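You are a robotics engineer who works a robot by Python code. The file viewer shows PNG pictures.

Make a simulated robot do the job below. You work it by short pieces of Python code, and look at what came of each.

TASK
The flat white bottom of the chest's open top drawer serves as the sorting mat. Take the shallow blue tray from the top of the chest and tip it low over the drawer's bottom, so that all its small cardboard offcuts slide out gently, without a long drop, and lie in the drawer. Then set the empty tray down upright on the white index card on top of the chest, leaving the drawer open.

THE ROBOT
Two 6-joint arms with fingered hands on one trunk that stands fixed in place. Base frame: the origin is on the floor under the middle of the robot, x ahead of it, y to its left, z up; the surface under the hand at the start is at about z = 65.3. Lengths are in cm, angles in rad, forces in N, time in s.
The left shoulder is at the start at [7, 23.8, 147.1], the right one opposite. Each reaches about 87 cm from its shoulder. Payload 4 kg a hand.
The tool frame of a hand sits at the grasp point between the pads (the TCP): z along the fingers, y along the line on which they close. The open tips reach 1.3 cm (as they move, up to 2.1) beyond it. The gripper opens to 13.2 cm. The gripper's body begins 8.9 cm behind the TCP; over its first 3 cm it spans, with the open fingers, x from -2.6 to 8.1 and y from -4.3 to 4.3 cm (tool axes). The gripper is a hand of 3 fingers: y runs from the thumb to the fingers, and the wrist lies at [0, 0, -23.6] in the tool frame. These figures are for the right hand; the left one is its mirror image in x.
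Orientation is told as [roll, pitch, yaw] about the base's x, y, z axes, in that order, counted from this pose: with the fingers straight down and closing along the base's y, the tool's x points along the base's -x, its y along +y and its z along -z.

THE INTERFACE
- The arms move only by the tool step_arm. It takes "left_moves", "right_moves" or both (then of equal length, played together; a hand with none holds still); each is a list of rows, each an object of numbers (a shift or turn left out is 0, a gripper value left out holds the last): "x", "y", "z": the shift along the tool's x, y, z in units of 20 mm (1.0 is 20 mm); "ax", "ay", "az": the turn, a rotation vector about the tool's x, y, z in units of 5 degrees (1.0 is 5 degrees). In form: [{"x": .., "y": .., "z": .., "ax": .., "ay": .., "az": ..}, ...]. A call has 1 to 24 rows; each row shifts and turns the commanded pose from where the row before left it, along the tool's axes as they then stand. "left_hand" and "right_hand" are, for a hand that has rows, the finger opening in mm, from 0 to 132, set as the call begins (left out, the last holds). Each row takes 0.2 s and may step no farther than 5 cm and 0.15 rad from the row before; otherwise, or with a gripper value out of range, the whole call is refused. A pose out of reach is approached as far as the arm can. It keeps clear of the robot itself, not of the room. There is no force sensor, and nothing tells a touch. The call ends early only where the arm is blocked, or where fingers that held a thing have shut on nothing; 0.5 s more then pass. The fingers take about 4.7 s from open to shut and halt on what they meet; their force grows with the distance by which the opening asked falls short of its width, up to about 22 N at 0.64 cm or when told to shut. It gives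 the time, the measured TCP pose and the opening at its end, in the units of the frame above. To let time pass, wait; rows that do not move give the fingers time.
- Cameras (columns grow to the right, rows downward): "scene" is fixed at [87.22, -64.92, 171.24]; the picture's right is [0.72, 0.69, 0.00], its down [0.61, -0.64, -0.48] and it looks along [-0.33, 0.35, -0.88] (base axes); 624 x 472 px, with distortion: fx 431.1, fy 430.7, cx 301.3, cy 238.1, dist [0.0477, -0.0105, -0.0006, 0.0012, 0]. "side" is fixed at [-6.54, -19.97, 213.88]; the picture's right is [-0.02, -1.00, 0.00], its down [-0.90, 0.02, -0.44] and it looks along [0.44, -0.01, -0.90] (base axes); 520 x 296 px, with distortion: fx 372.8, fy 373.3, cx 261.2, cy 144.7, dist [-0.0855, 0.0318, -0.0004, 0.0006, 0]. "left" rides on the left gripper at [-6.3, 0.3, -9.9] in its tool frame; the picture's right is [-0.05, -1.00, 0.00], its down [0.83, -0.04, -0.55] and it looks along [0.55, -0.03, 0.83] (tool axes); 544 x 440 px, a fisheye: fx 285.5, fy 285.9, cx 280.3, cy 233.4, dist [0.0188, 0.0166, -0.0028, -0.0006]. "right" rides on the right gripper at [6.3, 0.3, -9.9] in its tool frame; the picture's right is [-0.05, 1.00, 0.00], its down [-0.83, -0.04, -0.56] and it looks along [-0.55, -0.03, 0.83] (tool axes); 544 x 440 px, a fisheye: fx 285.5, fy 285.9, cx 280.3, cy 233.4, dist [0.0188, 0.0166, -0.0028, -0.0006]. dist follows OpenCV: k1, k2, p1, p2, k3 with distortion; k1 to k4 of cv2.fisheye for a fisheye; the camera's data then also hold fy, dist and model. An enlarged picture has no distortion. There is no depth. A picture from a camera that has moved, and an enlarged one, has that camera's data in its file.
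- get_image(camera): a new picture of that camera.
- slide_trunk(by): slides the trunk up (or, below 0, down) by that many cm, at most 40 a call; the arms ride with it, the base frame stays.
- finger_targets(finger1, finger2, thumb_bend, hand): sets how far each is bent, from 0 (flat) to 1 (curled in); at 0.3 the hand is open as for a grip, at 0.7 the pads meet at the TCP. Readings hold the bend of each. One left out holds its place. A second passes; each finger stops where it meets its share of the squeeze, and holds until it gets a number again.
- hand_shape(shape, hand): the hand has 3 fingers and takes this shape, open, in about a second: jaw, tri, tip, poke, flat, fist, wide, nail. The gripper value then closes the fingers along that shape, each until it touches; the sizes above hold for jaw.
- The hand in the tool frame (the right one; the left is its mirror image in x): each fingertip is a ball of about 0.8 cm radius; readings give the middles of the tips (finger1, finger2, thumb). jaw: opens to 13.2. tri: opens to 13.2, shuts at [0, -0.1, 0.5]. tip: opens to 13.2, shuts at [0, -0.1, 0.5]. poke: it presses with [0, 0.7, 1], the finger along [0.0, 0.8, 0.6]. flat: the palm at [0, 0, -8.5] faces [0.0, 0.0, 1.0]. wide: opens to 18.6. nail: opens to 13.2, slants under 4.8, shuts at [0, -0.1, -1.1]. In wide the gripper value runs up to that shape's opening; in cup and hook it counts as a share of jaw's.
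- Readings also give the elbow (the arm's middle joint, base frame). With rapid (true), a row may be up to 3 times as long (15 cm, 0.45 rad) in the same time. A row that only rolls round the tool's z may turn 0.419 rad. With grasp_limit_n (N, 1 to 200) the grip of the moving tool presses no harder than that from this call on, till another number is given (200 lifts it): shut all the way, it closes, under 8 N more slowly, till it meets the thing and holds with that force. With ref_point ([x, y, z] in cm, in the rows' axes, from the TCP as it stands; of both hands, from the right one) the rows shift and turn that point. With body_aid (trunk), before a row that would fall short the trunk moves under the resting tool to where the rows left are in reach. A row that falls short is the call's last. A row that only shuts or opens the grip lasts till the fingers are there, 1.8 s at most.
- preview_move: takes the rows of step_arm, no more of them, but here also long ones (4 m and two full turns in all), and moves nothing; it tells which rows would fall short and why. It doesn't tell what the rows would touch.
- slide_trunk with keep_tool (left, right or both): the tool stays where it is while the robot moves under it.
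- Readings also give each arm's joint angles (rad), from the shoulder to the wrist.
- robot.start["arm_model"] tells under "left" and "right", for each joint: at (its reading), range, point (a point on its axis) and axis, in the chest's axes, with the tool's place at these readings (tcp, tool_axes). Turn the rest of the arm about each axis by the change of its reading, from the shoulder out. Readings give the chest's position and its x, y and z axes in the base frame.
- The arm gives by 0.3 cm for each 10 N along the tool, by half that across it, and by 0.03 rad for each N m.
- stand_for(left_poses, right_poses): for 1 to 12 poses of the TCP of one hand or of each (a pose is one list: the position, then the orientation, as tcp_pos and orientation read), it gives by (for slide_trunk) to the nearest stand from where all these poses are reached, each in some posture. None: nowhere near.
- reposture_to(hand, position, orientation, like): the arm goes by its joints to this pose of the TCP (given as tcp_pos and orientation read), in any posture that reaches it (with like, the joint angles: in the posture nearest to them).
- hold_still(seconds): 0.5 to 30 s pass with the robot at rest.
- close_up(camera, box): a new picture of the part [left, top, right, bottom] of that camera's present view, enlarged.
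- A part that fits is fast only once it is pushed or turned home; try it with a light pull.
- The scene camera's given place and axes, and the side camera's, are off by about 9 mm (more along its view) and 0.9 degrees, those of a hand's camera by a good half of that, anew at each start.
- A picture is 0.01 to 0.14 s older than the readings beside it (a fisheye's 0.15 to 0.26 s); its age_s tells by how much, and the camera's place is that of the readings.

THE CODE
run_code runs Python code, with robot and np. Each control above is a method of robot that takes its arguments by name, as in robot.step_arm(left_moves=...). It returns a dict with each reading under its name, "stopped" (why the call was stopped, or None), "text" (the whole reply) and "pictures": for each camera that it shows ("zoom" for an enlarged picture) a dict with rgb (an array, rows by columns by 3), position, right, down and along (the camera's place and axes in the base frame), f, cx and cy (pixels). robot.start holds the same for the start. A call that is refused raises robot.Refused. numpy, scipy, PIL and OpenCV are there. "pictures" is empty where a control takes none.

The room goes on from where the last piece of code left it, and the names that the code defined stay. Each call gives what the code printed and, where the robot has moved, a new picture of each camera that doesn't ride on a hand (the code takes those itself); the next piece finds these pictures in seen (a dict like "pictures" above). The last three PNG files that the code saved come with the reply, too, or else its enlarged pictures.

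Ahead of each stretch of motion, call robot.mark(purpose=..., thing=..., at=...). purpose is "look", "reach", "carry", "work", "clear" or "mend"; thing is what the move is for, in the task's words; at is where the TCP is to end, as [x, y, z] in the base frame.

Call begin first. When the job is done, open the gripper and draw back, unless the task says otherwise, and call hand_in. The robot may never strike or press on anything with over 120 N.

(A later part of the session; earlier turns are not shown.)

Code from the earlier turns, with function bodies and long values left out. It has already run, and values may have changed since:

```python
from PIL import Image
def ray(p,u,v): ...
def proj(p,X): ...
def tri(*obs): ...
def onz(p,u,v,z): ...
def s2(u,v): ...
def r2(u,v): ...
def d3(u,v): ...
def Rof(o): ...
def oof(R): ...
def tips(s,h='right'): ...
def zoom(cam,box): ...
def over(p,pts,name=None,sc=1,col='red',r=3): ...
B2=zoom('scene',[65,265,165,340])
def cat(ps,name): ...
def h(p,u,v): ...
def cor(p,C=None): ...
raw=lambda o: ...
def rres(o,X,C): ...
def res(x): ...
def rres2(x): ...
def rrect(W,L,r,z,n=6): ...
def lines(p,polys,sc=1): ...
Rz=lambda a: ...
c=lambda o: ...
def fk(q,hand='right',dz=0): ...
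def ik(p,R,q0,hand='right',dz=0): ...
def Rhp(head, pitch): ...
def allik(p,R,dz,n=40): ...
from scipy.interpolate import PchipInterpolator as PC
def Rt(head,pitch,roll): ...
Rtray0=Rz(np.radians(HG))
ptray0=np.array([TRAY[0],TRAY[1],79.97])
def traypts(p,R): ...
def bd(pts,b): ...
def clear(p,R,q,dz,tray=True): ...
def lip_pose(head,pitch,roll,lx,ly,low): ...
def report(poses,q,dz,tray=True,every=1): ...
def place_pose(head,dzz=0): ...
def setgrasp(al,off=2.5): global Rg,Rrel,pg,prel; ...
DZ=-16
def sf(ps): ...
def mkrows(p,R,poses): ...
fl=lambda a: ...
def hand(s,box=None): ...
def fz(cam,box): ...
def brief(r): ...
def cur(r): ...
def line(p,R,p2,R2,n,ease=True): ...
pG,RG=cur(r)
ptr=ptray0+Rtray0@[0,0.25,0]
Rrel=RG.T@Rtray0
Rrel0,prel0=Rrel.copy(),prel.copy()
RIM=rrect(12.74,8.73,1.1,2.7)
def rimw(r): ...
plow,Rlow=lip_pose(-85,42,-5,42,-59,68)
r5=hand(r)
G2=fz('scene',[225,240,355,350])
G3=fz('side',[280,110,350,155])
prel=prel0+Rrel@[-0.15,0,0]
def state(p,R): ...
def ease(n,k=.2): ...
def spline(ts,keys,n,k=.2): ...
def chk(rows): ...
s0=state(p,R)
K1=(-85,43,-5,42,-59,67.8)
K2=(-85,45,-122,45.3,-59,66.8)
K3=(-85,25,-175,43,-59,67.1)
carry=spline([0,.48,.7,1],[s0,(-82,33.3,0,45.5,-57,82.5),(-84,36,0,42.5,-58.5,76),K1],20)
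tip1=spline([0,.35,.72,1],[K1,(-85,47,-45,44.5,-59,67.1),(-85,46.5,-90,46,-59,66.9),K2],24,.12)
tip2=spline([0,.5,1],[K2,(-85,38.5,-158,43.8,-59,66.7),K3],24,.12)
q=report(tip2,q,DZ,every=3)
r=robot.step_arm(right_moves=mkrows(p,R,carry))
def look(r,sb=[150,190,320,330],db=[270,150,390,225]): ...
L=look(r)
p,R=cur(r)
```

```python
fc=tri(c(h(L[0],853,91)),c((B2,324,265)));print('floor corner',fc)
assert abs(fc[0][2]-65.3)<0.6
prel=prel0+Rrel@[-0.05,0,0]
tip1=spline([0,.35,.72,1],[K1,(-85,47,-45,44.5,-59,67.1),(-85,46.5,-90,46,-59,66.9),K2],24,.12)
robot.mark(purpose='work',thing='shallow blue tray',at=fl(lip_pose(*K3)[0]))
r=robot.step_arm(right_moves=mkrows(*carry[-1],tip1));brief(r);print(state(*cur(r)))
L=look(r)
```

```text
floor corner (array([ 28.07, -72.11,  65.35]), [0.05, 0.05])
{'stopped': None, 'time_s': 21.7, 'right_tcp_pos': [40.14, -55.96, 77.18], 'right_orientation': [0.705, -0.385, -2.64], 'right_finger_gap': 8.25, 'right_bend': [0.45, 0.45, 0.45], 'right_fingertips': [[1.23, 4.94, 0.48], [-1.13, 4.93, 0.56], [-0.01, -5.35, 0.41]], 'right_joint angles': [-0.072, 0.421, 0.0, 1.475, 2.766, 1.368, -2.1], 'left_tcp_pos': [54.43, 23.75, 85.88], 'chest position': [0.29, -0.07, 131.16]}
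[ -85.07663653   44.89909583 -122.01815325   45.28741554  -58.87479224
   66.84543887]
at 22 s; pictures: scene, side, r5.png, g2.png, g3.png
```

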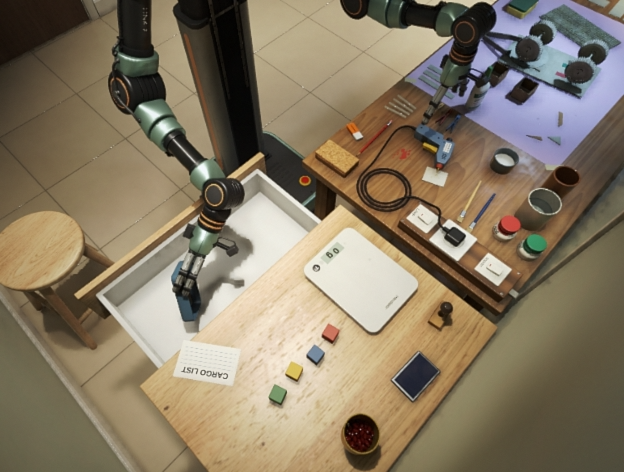

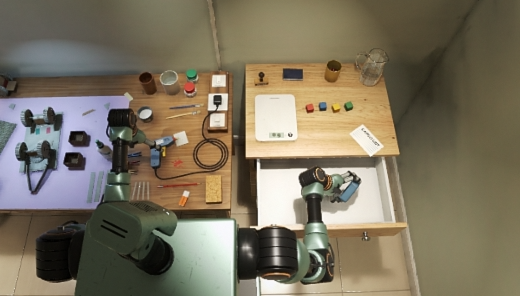

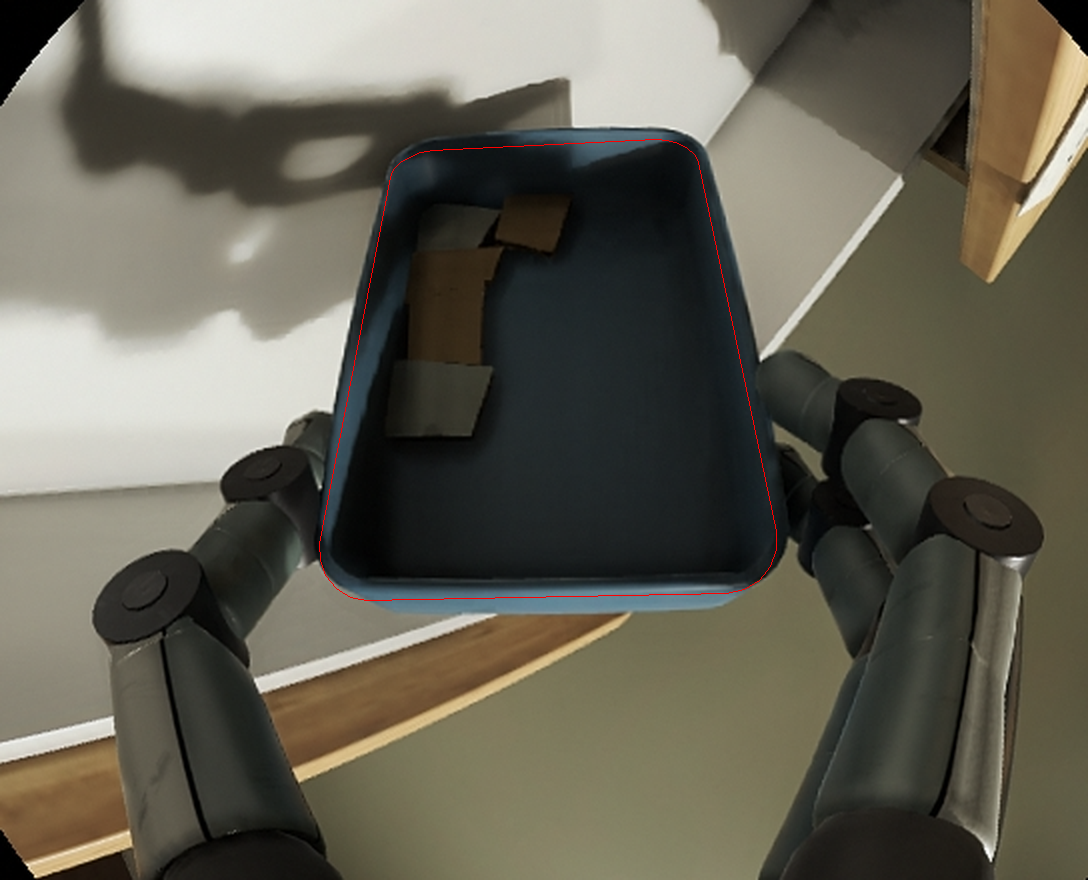

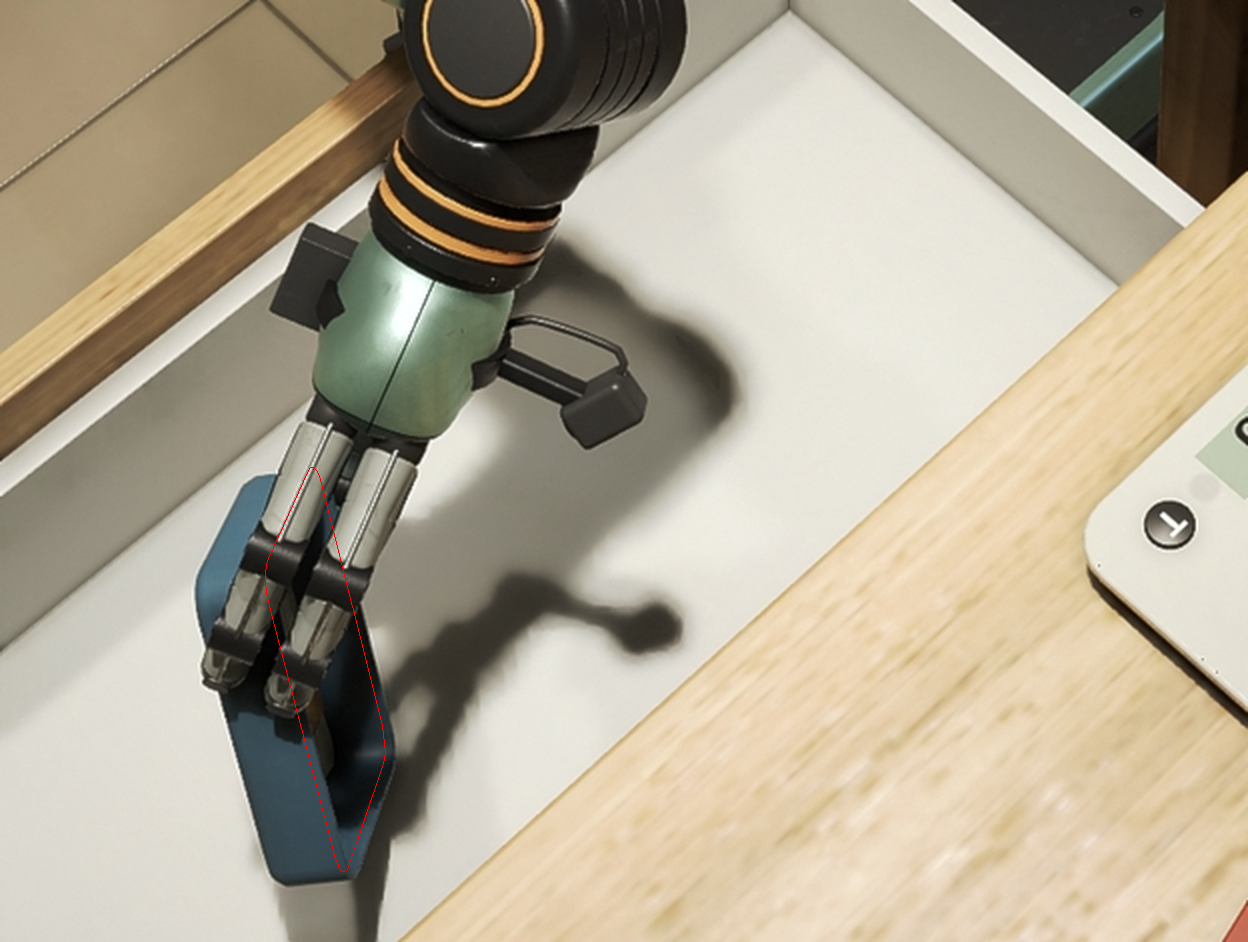

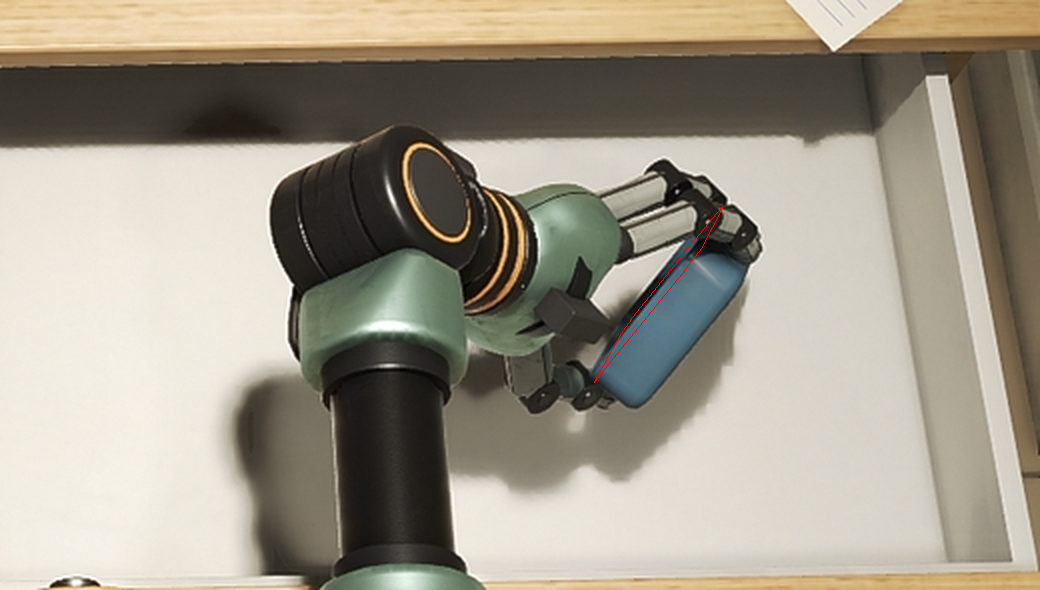

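```python
def cpose(head,pitch,roll,cx,cy,low):
    R=Rt(head,pitch,roll);k=R@(prel+Rrel@[6.15,4.15,2.7]);zl=traypts(np.zeros(3),R)[:,2].min()
    return np.array([cx-k[0],cy-k[1],low-zl]),R
def cspline(ts,keys,n,k=.15):
    f=PC(ts,np.array(keys,float));return [cpose(*f(t)) for t in ease(n,k)]
pc,Rc=tip1[-1];k0=pc+Rc@(prel+Rrel@[6.15,4.15,2.7]);print(k0)
C0=(-85,45,-122,k0[0],k0[1],66.8);C1=(-87,21,-126,45,-59,66.2);C2=(-86,22,-174,40,-59.8,67.0)
tipA=cspline([0,.33,.68,1],[C0,(-86,33,-114.5,44.8,-58,66.4),(-87,22,-113,46,-58.8,66.2),C1],22)
tipB=cspline([0,.5,1],[C1,(-86.5,21.5,-149,42.6,-59.4,66.5),C2],20)
q=np.array(r['right_joint angles']);q=report(tipA,q,DZ,every=2);q=report(tipB,q,DZ,every=3)
chk(mkrows(pc,Rc,tipA));chk(mkrows(*tipA[-1],tipB))
print(robot.preview_move(right_moves=mkrows(pc,Rc,tipA[1::2]+tipB[1::2]))['text'])
print([round(float((p+R@(prel+Rrel@[-1.2,3.1,.45]))[2]-65.3),1) for p,R in tipA[::2]])
```

```text
[ 42.73067902 -56.5808092   67.01301612]
0 [ 40.2 -56.1  77.1] tilt 86 g [0.79 0.61] [-0.06  0.41  1.46  2.76  1.36 -2.1 ] 0.0 {'hand': (7.1, 'chest'), 'fore': (13.2, 'front'), 'elb': (14.7, 'front'), 'tray': (1.5, 'floor')}
2 [ 40.4 -55.9  76.9] tilt 86 g [0.76 0.64] [-0.05  0.38  1.43  2.68  1.35 -2.05] 0.0 {'hand': (6.6, 'chest'), 'fore': (12.4, 'front'), 'elb': (14.0, 'front'), 'tray': (1.4, 'floor')}
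4 [ 40.7 -55.7  76.4] tilt 87 g [0.71 0.7 ] [-0.02  0.33  1.36  2.55  1.32 -1.96] 0.0 {'hand': (6.0, 'chest'), 'fore': (11.2, 'front'), 'elb': (13.0, 'front'), 'tray': (1.3, 'floor')}
6 [ 41.1 -55.4  76. ] tilt 89 g [0.66 0.75] [ 0.    0.28  1.29  2.43  1.3  -1.87] 0.0 {'hand': (5.5, 'chest'), 'fore': (10.1, 'front'), 'elb': (12.1, 'front'), 'tray': (1.1, 'floor')}
8 [ 41.4 -55.   75.6] tilt 91 g [0.62 0.79] [ 0.04  0.24  1.21  2.31  1.29 -1.79] 0.0 {'hand': (5.0, 'chest'), 'fore': (9.0, 'front'), 'elb': (11.2, 'front'), 'tray': (1.0, 'floor')}
10 [ 41.8 -54.6  75.3] tilt 93 g [0.57 0.82] [ 0.08  0.2   1.11  2.18  1.28 -1.7 ] 0.0 {'hand': (4.5, 'chest'), 'fore': (8.0, 'front'), 'elb': (10.3, 'front'), 'tray': (1.0, 'floor')}
12 [ 42.1 -54.3  74.9] tilt 95 g [0.52 0.85] [ 0.12  0.17  1.01  2.07  1.27 -1.62] 0.0 {'hand': (4.2, 'chest'), 'fore': (7.3, 'front'), 'elb': (9.7, 'front'), 'tray': (0.9, 'floor')}
14 [ 42.2 -54.2  74.8] tilt 96 g [0.51 0.85] [ 0.14  0.16  0.97  2.04  1.27 -1.59] 0.0 {'hand': (4.1, 'floor'), 'fore': (7.1, 'front'), 'elb': (9.5, 'front'), 'tray': (0.9, 'floor')}
16 [ 42.4 -54.3  74.9] tilt 98 g [0.53 0.84] [ 0.14  0.16  0.96  2.03  1.28 -1.64] 0.0 {'hand': (4.2, 'chest'), 'fore': (7.1, 'front'), 'elb': (9.5, 'front'), 'tray': (0.9, 'floor')}
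18 [ 42.6 -54.4  75.2] tilt 102 g [0.57 0.8 ] [ 0.15  0.16  0.96  2.02  1.28 -1.73] 0.0 {'hand': (4.4, 'chest'), 'fore': (7.3, 'front'), 'elb': (9.5, 'front'), 'tray': (0.9, 'floor')}
20 [ 42.7 -54.4  75.3] tilt 105 g [0.6  0.76] [ 0.15  0.16  0.96  2.02  1.28 -1.81] 0.0 {'hand': (4.6, 'chest'), 'fore': (7.4, 'front'), 'elb': (9.6, 'front'), 'tray': (0.9, 'floor')}
21 [ 42.7 -54.4  75.3] tilt 105 g [0.6  0.76] [ 0.15  0.16  0.96  2.02  1.28 -1.82] 0.0 {'hand': (4.7, 'chest'), 'fore': (7.4, 'front'), 'elb': (9.6, 'front'), 'tray': (0.9, 'floor')}
0 [ 42.7 -54.4  75.3] tilt 105 g [0.6  0.75] [ 0.15  0.16  0.96  2.02  1.28 -1.82] 0.0 {'hand': (4.7, 'chest'), 'fore': (7.5, 'front'), 'elb': (9.6, 'front'), 'tray': (0.9, 'floor')}
3 [ 42.8 -54.6  75.6] tilt 109 g [0.65 0.69] [ 0.15  0.17  0.97  2.03  1.28 -1.94] 0.0 {'hand': (5.1, 'chest'), 'fore': (7.6, 'front'), 'elb': (9.7, 'front'), 'tray': (1.0, 'floor')}
6 [ 42.9 -54.7  75.8] tilt 114 g [0.7  0.59] [ 0.14  0.17  0.99  2.04  1.28 -2.1 ] 0.0 {'hand': (4.7, 'chest'), 'fore': (7.8, 'chest'), 'elb': (9.8, 'front'), 'tray': (1.1, 'floor')}
9 [ 43.1 -54.8  75.9] tilt 118 g [0.74 0.48] [ 0.14  0.18  0.99  2.05  1.27 -2.25] 0.0 {'hand': (4.2, 'chest'), 'fore': (7.8, 'chest'), 'elb': (9.8, 'front'), 'tray': (1.2, 'floor')}
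12 [ 43.2 -54.9  75.9] tilt 121 g [0.78 0.36] [ 0.15  0.18  0.99  2.05  1.27 -2.4 ] 0.0 {'hand': (3.9, 'chest'), 'fore': (7.8, 'chest'), 'elb': (9.8, 'front'), 'tray': (1.3, 'floor')}
15 [ 43.3 -54.8  75.9] tilt 123 g [0.8  0.22] [ 0.15  0.18  0.99  2.05  1.27 -2.56] 0.0 {'hand': (3.8, 'chest'), 'fore': (7.7, 'chest'), 'elb': (9.8, 'front'), 'tray': (1.5, 'floor')}
18 [ 43.4 -54.7  75.7] tilt 124 g [0.82 0.11] [ 0.15  0.18  0.99  2.05  1.26 -2.68] 0.0 {'hand': (4.0, 'chest'), 'fore': (7.7, 'chest'), 'elb': (9.8, 'front'), 'tray': (1.7, 'floor')}
19 [ 43.4 -54.7  75.7] tilt 125 g [0.82 0.1 ] [ 0.15  0.18  0.99  2.05  1.26 -2.69] 0.0 {'hand': (3.9, 'chest'), 'fore': (7.7, 'chest'), 'elb': (9.8, 'front'), 'tray': (1.7, 'floor')}
max step 0.35 0.051
max step 0.12 0.053
every row is in reach
right fingertips at the last pose, as now bent (base frame): [[48.4, -54.5, 75.0], [48.2, -55.4, 77.2], [38.2, -55.2, 75.1]]
[8.0, 7.7, 7.2, 6.8, 6.5, 6.1, 5.9, 5.8, 6.0, 6.4, 6.7]
at 22 s; pictures: scene, side
```

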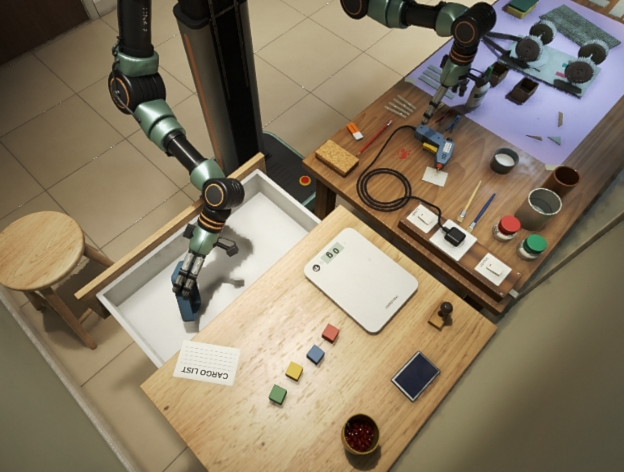

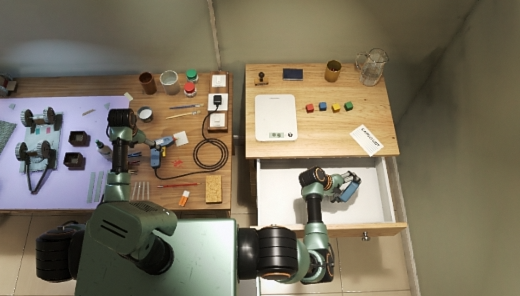

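```python
robot.mark(purpose='work',thing='shallow blue tray',at=fl(tipB[-1][0]))
r=robot.step_arm(right_moves=mkrows(pc,Rc,tipA));brief(r);print(state(*cur(r)))
L=look(r)
```

```text
{'stopped': None, 'time_s': 26.4, 'right_tcp_pos': [42.77, -54.31, 75.32], 'right_orientation': [1.128, -0.579, -2.833], 'right_finger_gap': 8.25, 'right_bend': [0.45, 0.45, 0.45], 'right_fingertips': [[1.23, 4.94, 0.48], [-1.13, 4.93, 0.56], [-0.01, -5.35, 0.41]], 'right_joint angles': [0.14, 0.164, 0.0, 0.976, 2.026, 1.281, -1.819], 'left_tcp_pos': [54.43, 23.77, 85.87], 'chest position': [0.31, -0.03, 131.16]}
[ -86.86507631   21.01620155 -125.88642941   47.74766219  -60.19296423
   66.20152628]
at 26 s; pictures: scene, side, r5.png, g2.png, g3.png
```

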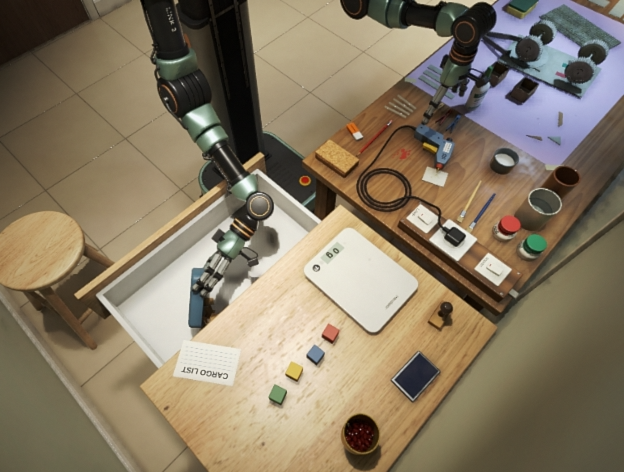

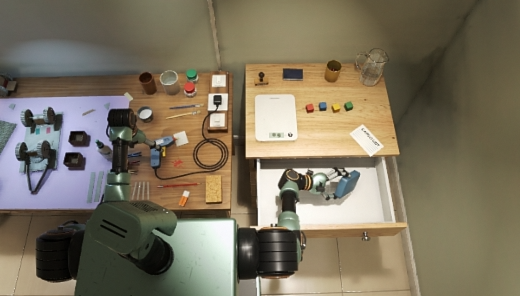

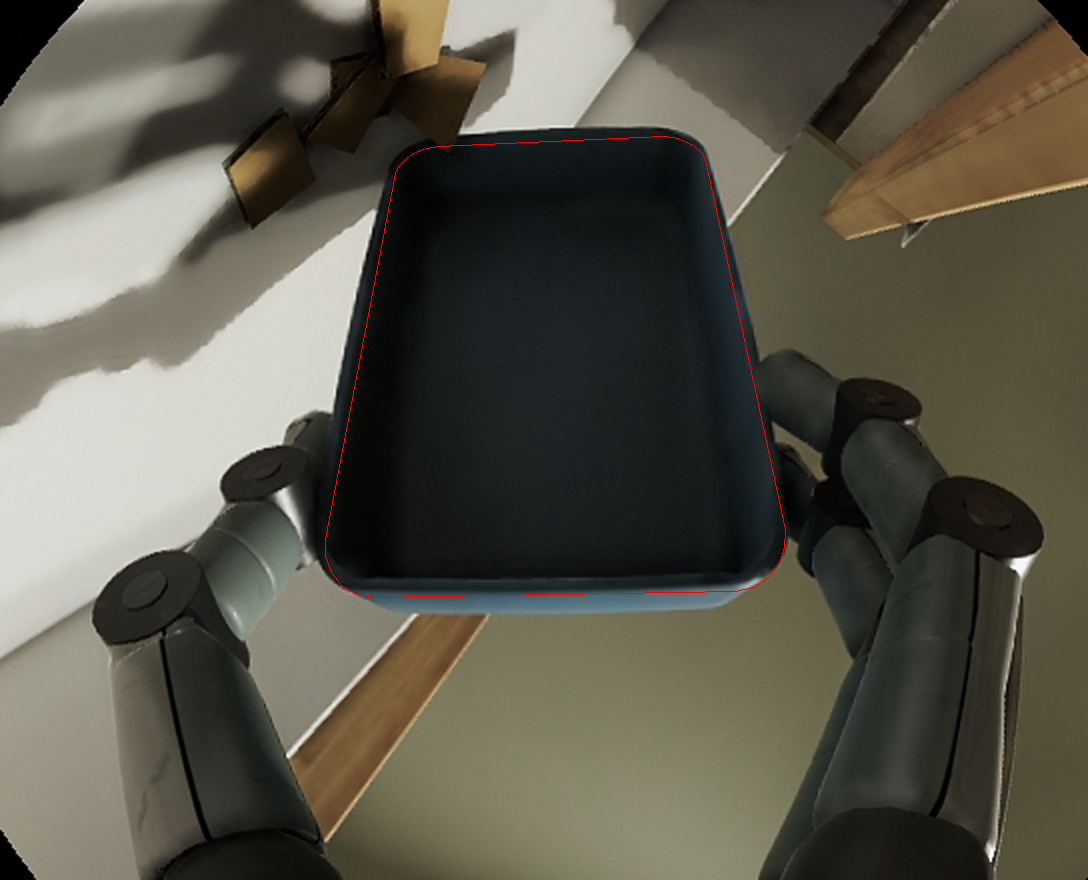

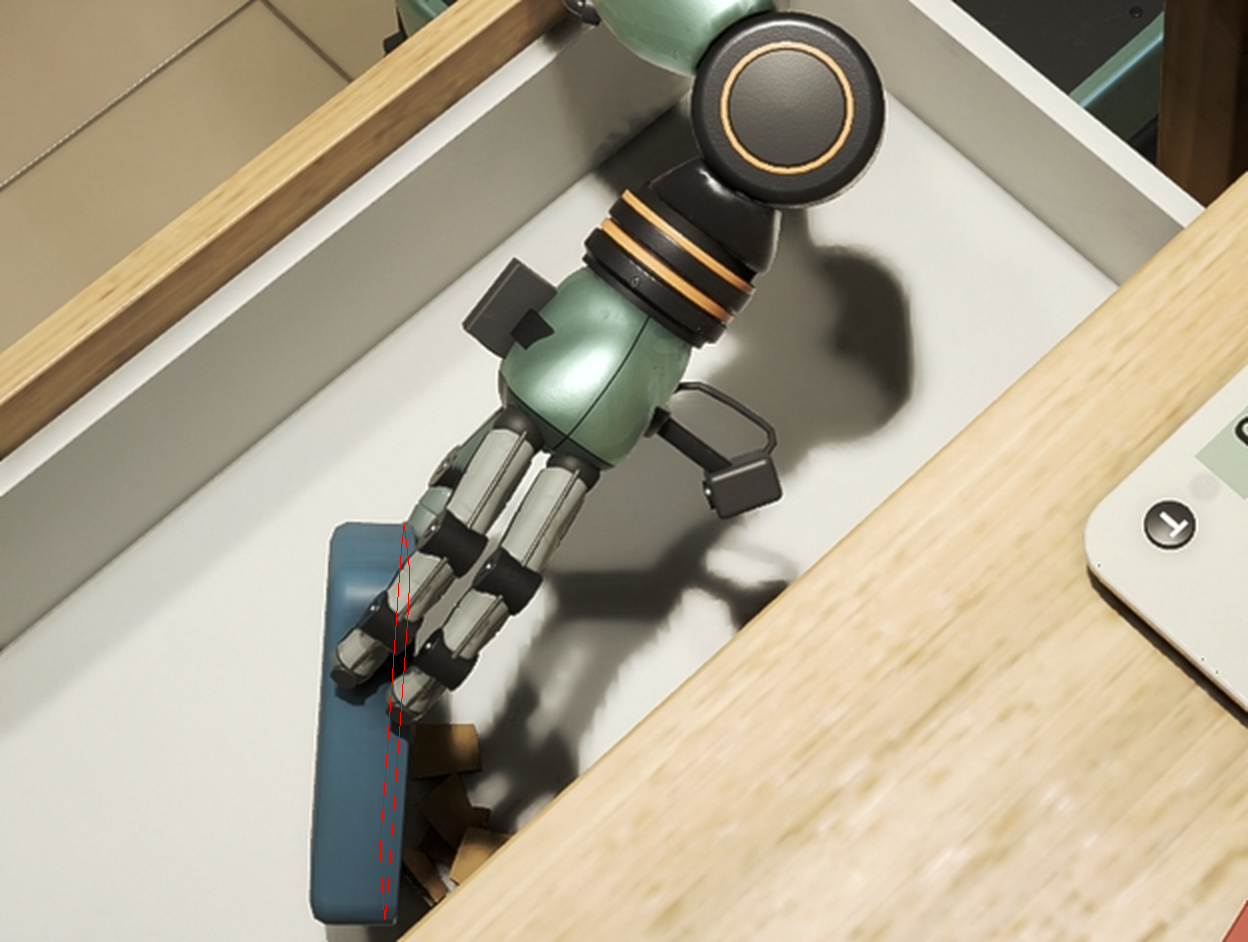

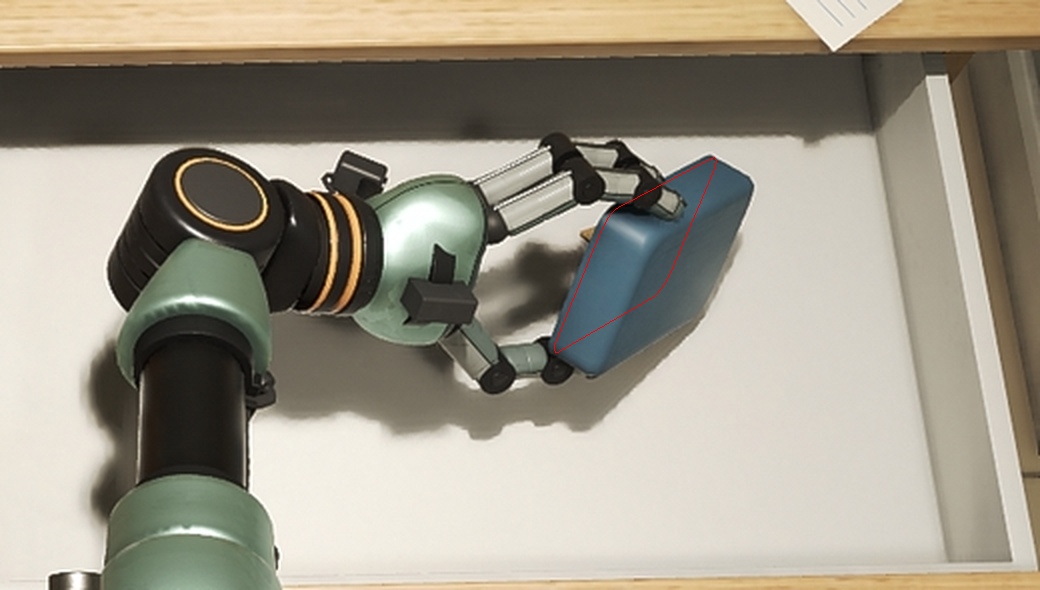

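```python
def gam(p,g=.5): return Image.fromarray((255*(p['rgb']/255.)**g).astype(np.uint8))
a=hand(r,[100,0,270,130]);gam(a).resize((1088,1088),Image.LANCZOS).save('a.png')
b=hand(r,[140,50,410,320]);gam(b).save('b.png')
```

```text
at 26 s; pictures: a.png, b.png
```

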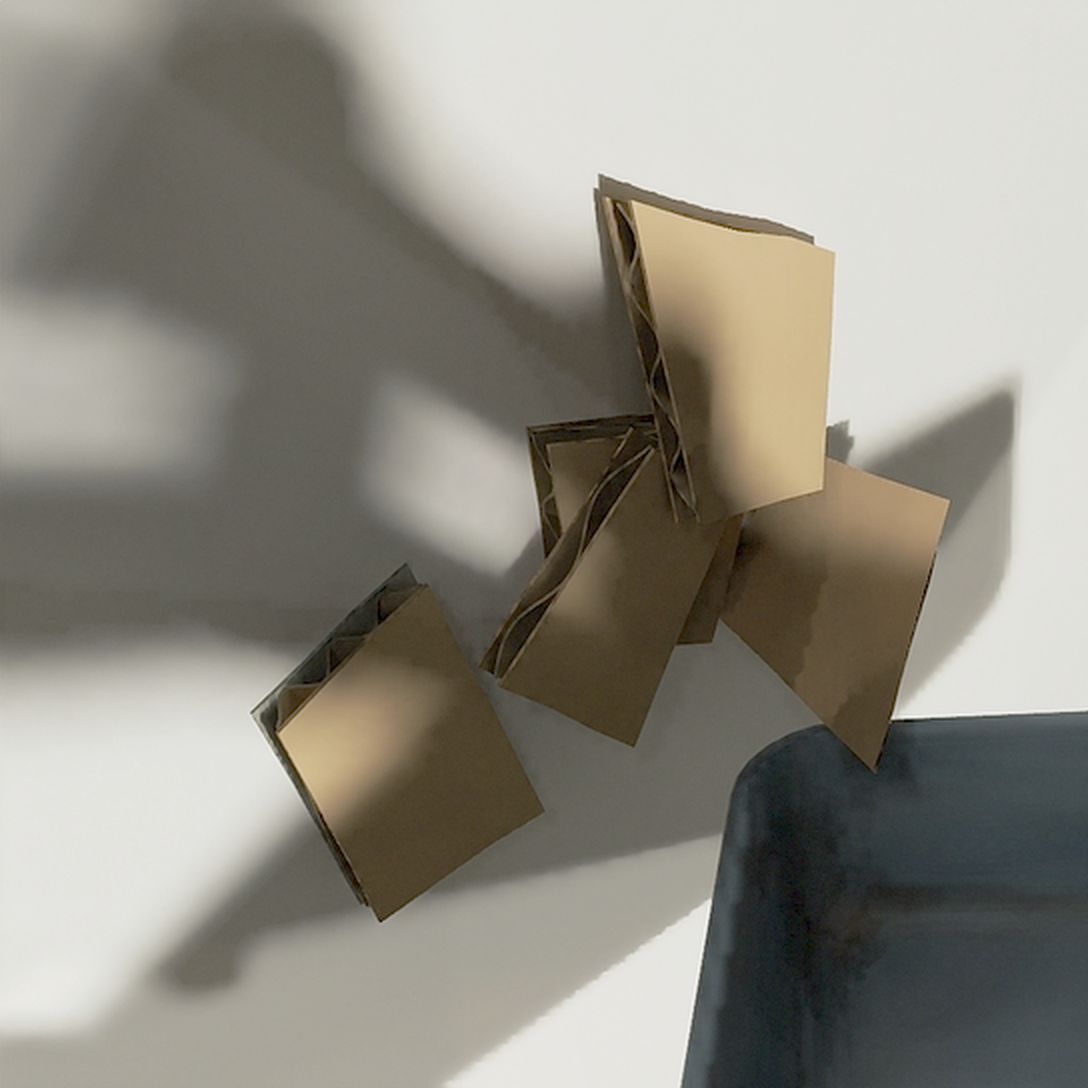

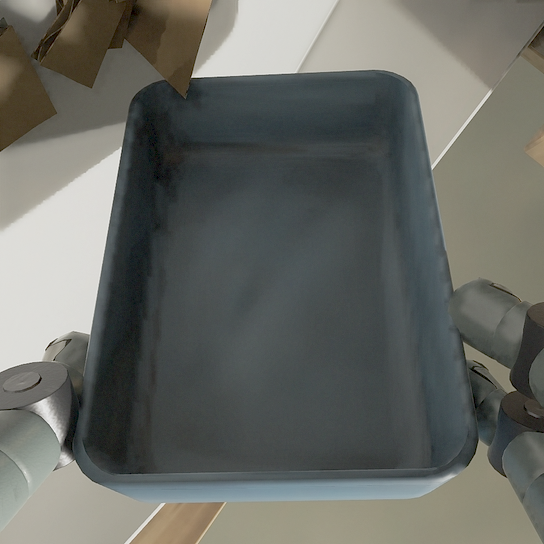

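```python
pA,RA=tipA[-1]
pP,RP=place_pose(-75,0.0);sP=state(pP,RP);print(pP,sP)
keys=np.array([np.r_[pA,-87,21,-126],np.r_[pA+[-1.6,-1.5,0.15],-87,21,-126],[40.3,-57.6,80.0,-85,25,-96],[42.5,-59.2,85.0,-81,30,-50],[50,-60.6,86.3,-77,33,-10],np.r_[pP+[-2.2,0.3,3.0],sP[:3]],np.r_[pP+[0,0,1.4],sP[:3]]])
f=PC([0,.12,.34,.58,.80,.93,1],keys)
back=[(f(t)[:3],Rt(*f(t)[3:])) for t in ease(24,.1)]
q=report(back,np.array(r['right_joint angles']),DZ);report([(pP,RP)],q,DZ)
rows=mkrows(pA,RA,back);chk(rows)
print(robot.preview_move(right_moves=mkrows(pA,RA,back[1:]+[(pP,RP)]))['text'])
```

```text
[ 59.08493732 -61.87228288  82.12617659] [-75.09298957  33.16166945  -0.2620753   61.80364898 -71.35189817
  79.97617659]
0 [ 42.5 -54.6  75.3] tilt 105 g [0.6  0.76] [ 0.15  0.17  0.96  2.03  1.28 -1.82] 0.0 {'hand': (4.8, 'chest'), 'fore': (7.4, 'front'), 'elb': (9.6, 'front'), 'tray': (0.9, 'floor')}
1 [ 42.1 -54.9  75.3] tilt 105 g [0.6  0.76] [ 0.13  0.18  0.98  2.04  1.28 -1.82] 0.0 {'hand': (5.2, 'floor'), 'fore': (7.1, 'front'), 'elb': (9.6, 'front'), 'tray': (0.9, 'floor')}
2 [ 41.4 -55.5  75.4] tilt 105 g [0.6  0.76] [ 0.11  0.19  1.01  2.05  1.27 -1.83] 0.0 {'hand': (5.2, 'floor'), 'fore': (6.8, 'front'), 'elb': (9.8, 'front'), 'tray': (1.0, 'floor')}
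3 [ 41.  -56.   75.5] tilt 105 g [0.6  0.76] [ 0.09  0.2   1.03  2.07  1.27 -1.83] 0.0 {'hand': (5.3, 'floor'), 'fore': (6.7, 'front'), 'elb': (9.9, 'front'), 'tray': (1.1, 'floor')}
4 [ 40.8 -56.4  76.1] tilt 103 g [0.58 0.78] [ 0.07  0.22  1.08  2.1   1.28 -1.8 ] 0.0 {'hand': (5.7, 'floor'), 'fore': (7.0, 'front'), 'elb': (10.2, 'front'), 'tray': (1.7, 'floor')}
5 [ 40.6 -56.8  77.1] tilt 98 g [0.54 0.83] [ 0.03  0.24  1.16  2.14  1.29 -1.74] 0.0 {'hand': (6.0, 'chest'), 'fore': (7.7, 'front'), 'elb': (10.8, 'front'), 'tray': (2.9, 'floor')}
6 [ 40.4 -57.1  78.3] tilt 91 g [0.49 0.87] [-0.    0.26  1.25  2.2   1.31 -1.66] 0.0 {'hand': (5.9, 'chest'), 'fore': (8.7, 'front'), 'elb': (11.6, 'front'), 'tray': (4.5, 'floor')}
7 [ 40.3 -57.4  79.4] tilt 84 g [0.43 0.9 ] [-0.03  0.29  1.33  2.26  1.32 -1.56] 0.0 {'hand': (6.3, 'chest'), 'fore': (9.7, 'front'), 'elb': (12.4, 'front'), 'tray': (5.9, 'floor')}
8 [ 40.3 -57.8  80.5] tilt 78 g [0.38 0.9 ] [-0.05  0.32  1.39  2.31  1.34 -1.47] 0.0 {'hand': (7.1, 'chest'), 'fore': (10.7, 'front'), 'elb': (13.1, 'front'), 'tray': (6.7, 'chest')}
9 [ 40.5 -58.1  81.6] tilt 71 g [0.32 0.89] [-0.07  0.34  1.44  2.36  1.36 -1.36] 0.0 {'hand': (8.3, 'chest'), 'fore': (11.7, 'front'), 'elb': (13.8, 'front'), 'tray': (6.7, 'chest')}
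10 [ 40.9 -58.4  82.7] tilt 63 g [0.26 0.86] [-0.07  0.37  1.49  2.41  1.37 -1.24] 0.0 {'hand': (9.8, 'chest'), 'fore': (12.9, 'front'), 'elb': (14.4, 'front'), 'tray': (5.5, 'chest')}
11 [ 41.4 -58.7  83.7] tilt 56 g [0.2 0.8] [-0.08  0.4   1.53  2.46  1.38 -1.11] 0.0 {'hand': (9.4, 'chest'), 'fore': (14.0, 'front'), 'elb': (15.0, 'front'), 'tray': (4.6, 'chest')}
12 [ 42.  -59.   84.6] tilt 48 g [0.15 0.72] [-0.07  0.43  1.55  2.51  1.39 -0.98] 0.0 {'hand': (8.1, 'chest'), 'fore': (15.0, 'front'), 'elb': (15.5, 'front'), 'tray': (3.7, 'chest')}
13 [ 42.7 -59.3  85.1] tilt 40 g [0.1  0.64] [-0.06  0.45  1.56  2.54  1.39 -0.85] 0.0 {'hand': (7.0, 'chest'), 'fore': (15.6, 'front'), 'elb': (15.8, 'front'), 'tray': (3.4, 'chest')}
14 [ 43.8 -59.6  85.5] tilt 32 g [0.06 0.53] [-0.04  0.46  1.55  2.57  1.38 -0.72] 0.0 {'hand': (5.8, 'chest'), 'fore': (16.2, 'front'), 'elb': (16.0, 'front'), 'tray': (3.2, 'chest')}
15 [ 45.3 -59.9  85.9] tilt 24 g [0.03 0.41] [ 0.01  0.46  1.52  2.59  1.37 -0.58] 0.0 {'hand': (4.7, 'chest'), 'fore': (16.7, 'front'), 'elb': (16.0, 'front'), 'tray': (2.3, 'chest')}
16 [ 47.1 -60.1  86.1] tilt 17 g [0.02 0.28] [ 0.06  0.46  1.47  2.6   1.34 -0.46] 0.0 {'hand': (4.4, 'chest'), 'fore': (16.7, 'chest'), 'elb': (15.9, 'front'), 'tray': (2.6, 'chest')}
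17 [ 49.  -60.4  86.3] tilt 10 g [0.01 0.18] [ 0.12  0.45  1.41  2.6   1.31 -0.36] 0.0 {'hand': (4.8, 'chest'), 'fore': (16.1, 'chest'), 'elb': (16.0, 'front'), 'tray': (3.3, 'chest')}
18 [ 51.1 -60.8  86.2] tilt 6 g [0.   0.11] [ 0.19  0.43  1.33  2.59  1.27 -0.29] 0.0 {'hand': (5.2, 'chest'), 'fore': (15.4, 'chest'), 'elb': (16.1, 'front'), 'tray': (3.6, 'chest')}
19 [ 53.8 -61.1  85.9] tilt 2 g [-0.    0.04] [ 0.28  0.4   1.2   2.55  1.21 -0.22] 0.0 {'hand': (5.2, 'chest'), 'fore': (14.4, 'chest'), 'elb': (16.4, 'front'), 'tray': (3.5, 'chest')}
20 [ 56.3 -61.5  85.3] tilt 0 g [-0.  0.] [ 0.38  0.38  1.04  2.51  1.14 -0.17] 0.0 {'hand': (4.8, 'chest'), 'fore': (13.4, 'chest'), 'elb': (17.1, 'front'), 'tray': (3.2, 'chest')}
21 [ 58.  -61.7  84.5] tilt 0 g [-0.  0.] [ 0.47  0.35  0.89  2.46  1.07 -0.13] 0.0 {'hand': (3.4, 'chest'), 'fore': (12.5, 'chest'), 'elb': (18.0, 'front'), 'tray': (2.4, 'chest')}
22 [ 58.8 -61.8  83.8] tilt 0 g [-0.  0.] [ 0.53  0.34  0.79  2.42  1.03 -0.09] 0.0 {'hand': (2.4, 'chest'), 'fore': (11.7, 'chest'), 'elb': (18.6, 'front'), 'tray': (1.6, 'chest')}
23 [ 59.1 -61.9  83.5] tilt 0 g [-0.  0.] [ 0.55  0.34  0.75  2.4   1.01 -0.08] 0.0 {'hand': (2.1, 'chest'), 'fore': (11.5, 'chest'), 'elb': (18.8, 'front'), 'tray': (1.4, 'chest')}
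0 [ 59.1 -61.9  82.1] tilt 0 g [ 0. -0.] [ 0.58  0.33  0.65  2.36  0.96 -0.02] 0.0 {'hand': (0.7, 'chest'), 'fore': (10.1, 'chest'), 'elb': (18.9, 'front'), 'tray': (-0.0, 'chest')}
max step 2.7 0.16
every row is in reach
right fingertips at the last pose, as now bent (base frame): [[54.7, -64.1, 83.0], [54.3, -62.8, 81.0], [64.3, -60.7, 82.0]]
at 26 s; pictures: scene, side
```

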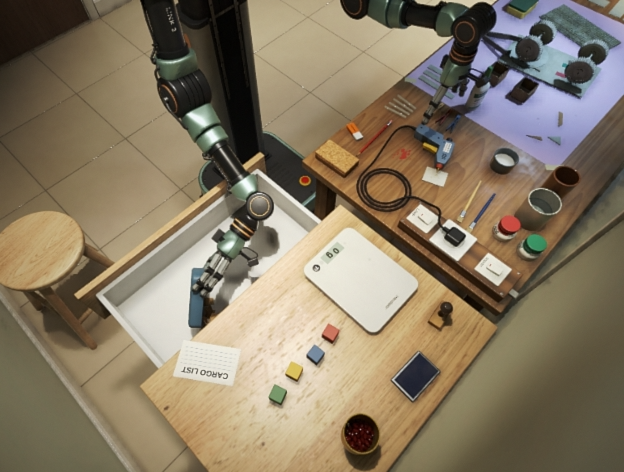

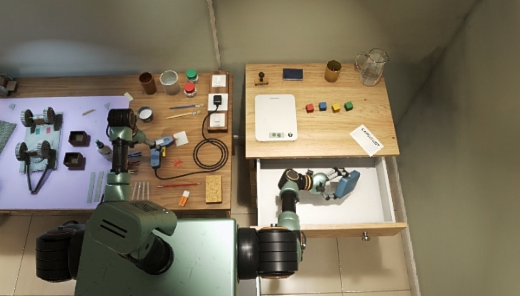

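```python
keys=np.array([np.r_[pA,-87,21,-126],np.r_[pA+[-1.6,-1.5,0.15],-87,21,-126],[40.2,-57.6,80.4,-85,25,-96],[42.0,-59.2,85.8,-81,30,-55],[49.5,-60.6,87.0,-77,33,-15],np.r_[pP+[-2.3,0.3,3.3],sP[:3]],np.r_[pP+[0,0,1.4],sP[:3]]])
f=PC([0,.12,.34,.58,.80,.93,1],keys)
back=[(f(t)[:3],Rt(*f(t)[3:])) for t in ease(24,.1)]
rows=mkrows(pA,RA,back);chk(rows)
cb=([52.5,-72,79.9],[68,-58,80.1]);mc=min(bd(traypts(p,R),cb).min() for p,R in back[:-3]);print(mc);assert mc>2.5
robot.mark(purpose='carry',thing='empty tray',at=fl(pP))
r=robot.step_arm(right_moves=rows);brief(r);print(state(*cur(r)))
L=look(r,[140,280,290,410],[300,110,400,200])
```

```text
max step 2.88 0.151
2.0662731104767342
Traceback (most recent call last):
  File "code31", line 6, in <module>
    cb=([52.5,-72,79.9],[68,-58,80.1]);mc=min(bd(traypts(p,R),cb).min() for p,R in back[:-3]);print(mc);assert mc>2.5
                                                                                                               ^^^^^^
AssertionError
at 26 s; pictures: none, as the robot has not moved
```

```python
keys=np.array([np.r_[pA,-87,21,-126],np.r_[pA+[-1.6,-1.5,0.15],-87,21,-126],[40.2,-57.6,80.4,-85,25,-95],[41.0,-59.2,85.8,-81,30,-55],[48.0,-60.6,87.3,-77,33,-16],np.r_[pP+[-2.8,0.3,3.6],sP[:3]],np.r_[pP+[0,0,1.4],sP[:3]]])
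f=PC([0,.12,.34,.58,.80,.93,1],keys)
back=[(f(t)[:3],Rt(*f(t)[3:])) for t in ease(24,.09)]
rows=mkrows(pA,RA,back);chk(rows)
mc=[round(bd(traypts(p,R),cb).min(),1) for p,R in back];print(mc);assert min(mc[:-3])>2.5
robot.mark(purpose='carry',thing='empty tray',at=fl(pP))
r=robot.step_arm(right_moves=rows);brief(r);print(state(*cur(r)))
L=look(r,[140,280,290,410],[300,110,400,200])
```

```text
max step 3.25 0.144
[np.float64(7.2), np.float64(7.4), np.float64(7.7), np.float64(7.8), np.float64(7.2), np.float64(6.3), np.float64(5.6), np.float64(5.4), np.float64(5.6), np.float64(6.1), np.float64(5.3), np.float64(4.4), np.float64(3.9), np.float64(3.8), np.float64(4.0), np.float64(3.1), np.float64(2.9), np.float64(3.6), np.float64(4.1), np.float64(4.2), np.float64(3.8), np.float64(2.8), np.float64(1.7), np.float64(1.3)]
{'stopped': None, 'time_s': 32.3, 'right_tcp_pos': [59.17, -61.76, 83.77], 'right_orientation': [0.007, 0.994, 1.842], 'right_finger_gap': 8.25, 'right_bend': [0.45, 0.45, 0.45], 'right_fingertips': [[1.23, 4.94, 0.48], [-1.13, 4.93, 0.56], [-0.01, -5.35, 0.41]], 'right_joint angles': [0.518, 0.342, 0.0, 0.799, 2.417, 1.031, -0.093], 'left_tcp_pos': [54.34, 23.72, 85.93], 'chest position': [0.38, -0.03, 131.06]}
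[-74.93965298  33.0470819   -0.26093218  61.91366833 -71.23125656
  81.61368282]
at 32 s; pictures: scene, side, r5.png, g2.png, g3.png
```

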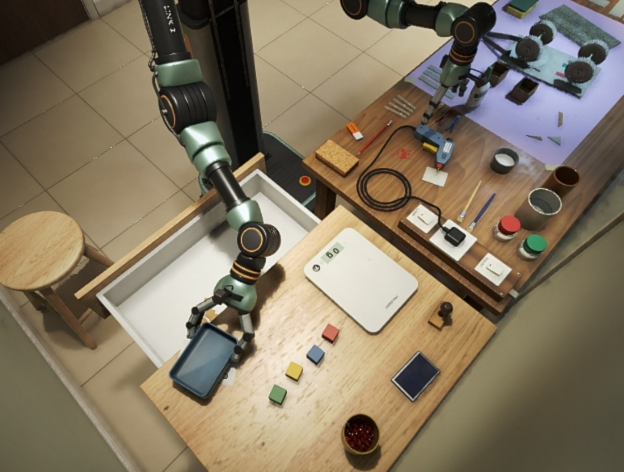

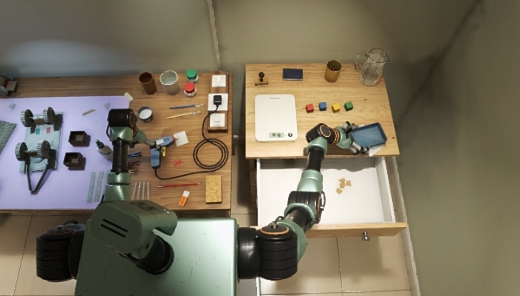

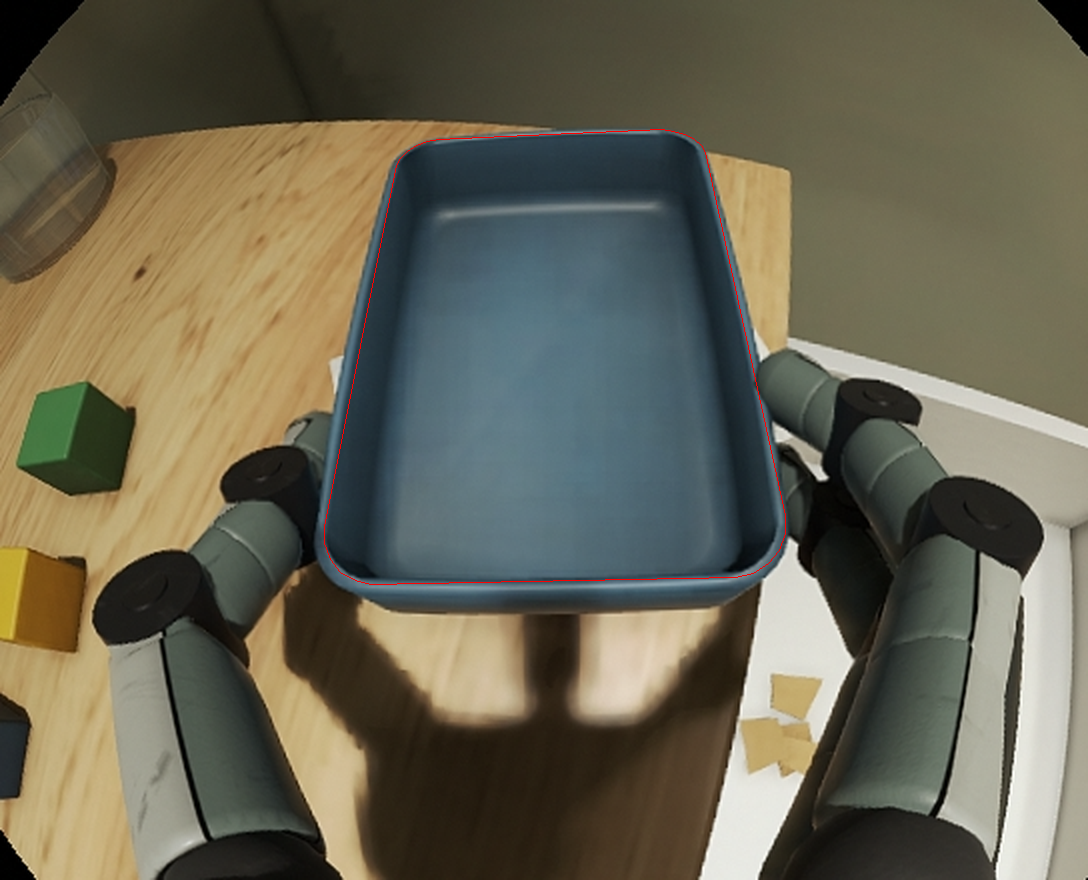

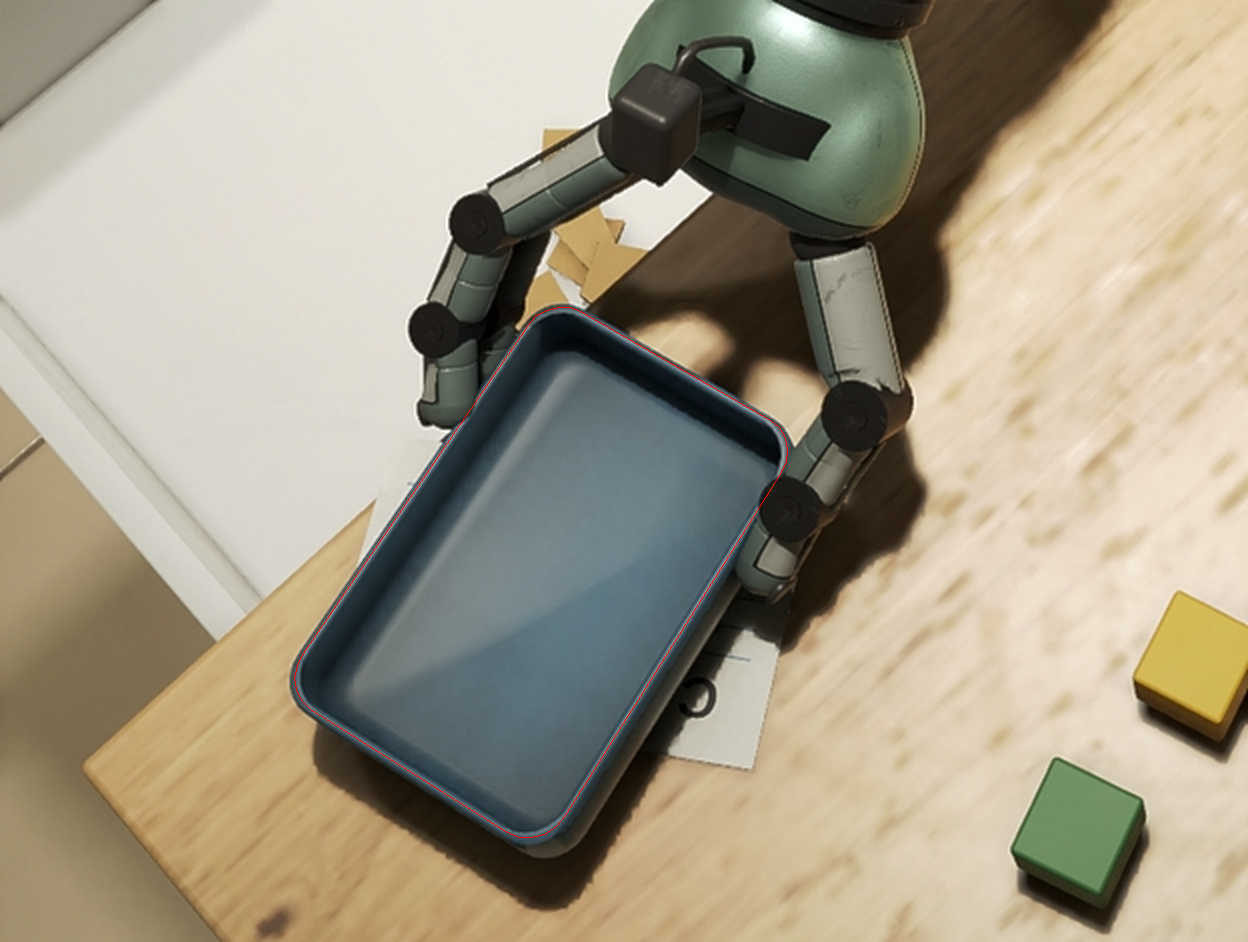

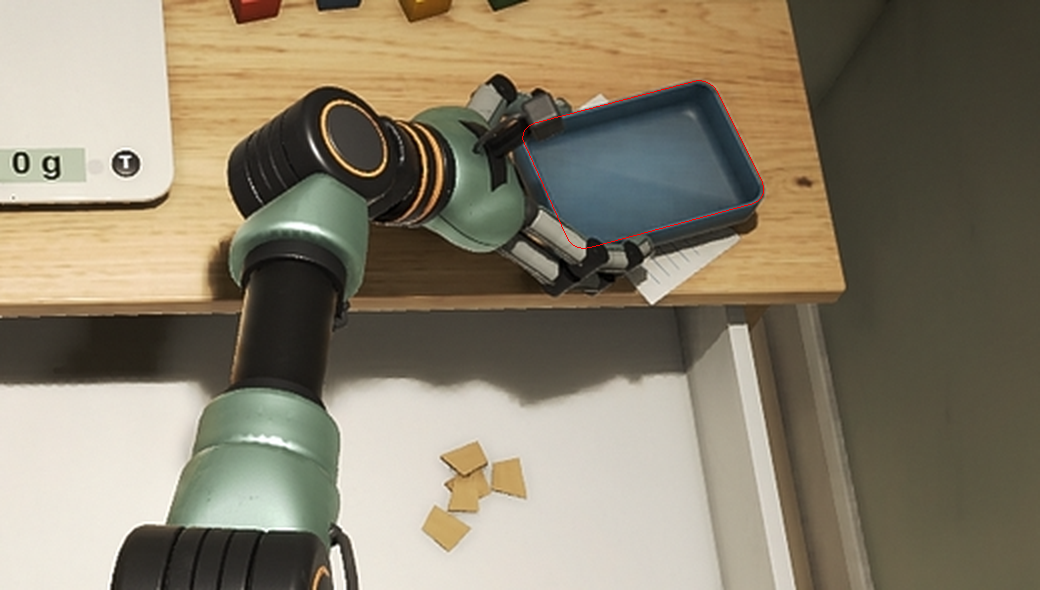

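```python
p,R=cur(r)
r=robot.step_arm(right_moves=mkrows(p,R,line(p,R,p+[0,-0.08,-1.6],R,5)));brief(r);print(state(*cur(r)))
L=look(r,[150,300,270,410],[335,110,400,165])
```

```text
{'stopped': None, 'time_s': 33.6, 'right_tcp_pos': [59.29, -61.84, 82.46], 'right_orientation': [0.006, 0.999, 1.841], 'right_finger_gap': 8.23, 'right_bend': [0.45, 0.45, 0.45], 'right_fingertips': [[1.23, 4.94, 0.48], [-1.13, 4.93, 0.56], [-0.01, -5.35, 0.41]], 'right_joint angles': [0.56, 0.33, 0.0, 0.684, 2.363, 0.974, -0.03], 'left_tcp_pos': [54.25, 23.79, 85.91], 'chest position': [0.39, -0.04, 131.08]}
[-74.92727072  32.76085261  -0.22121857  62.03104323 -71.30891908
  80.28624635]
at 34 s; pictures: scene, side, r5.png, g2.png, g3.png
```

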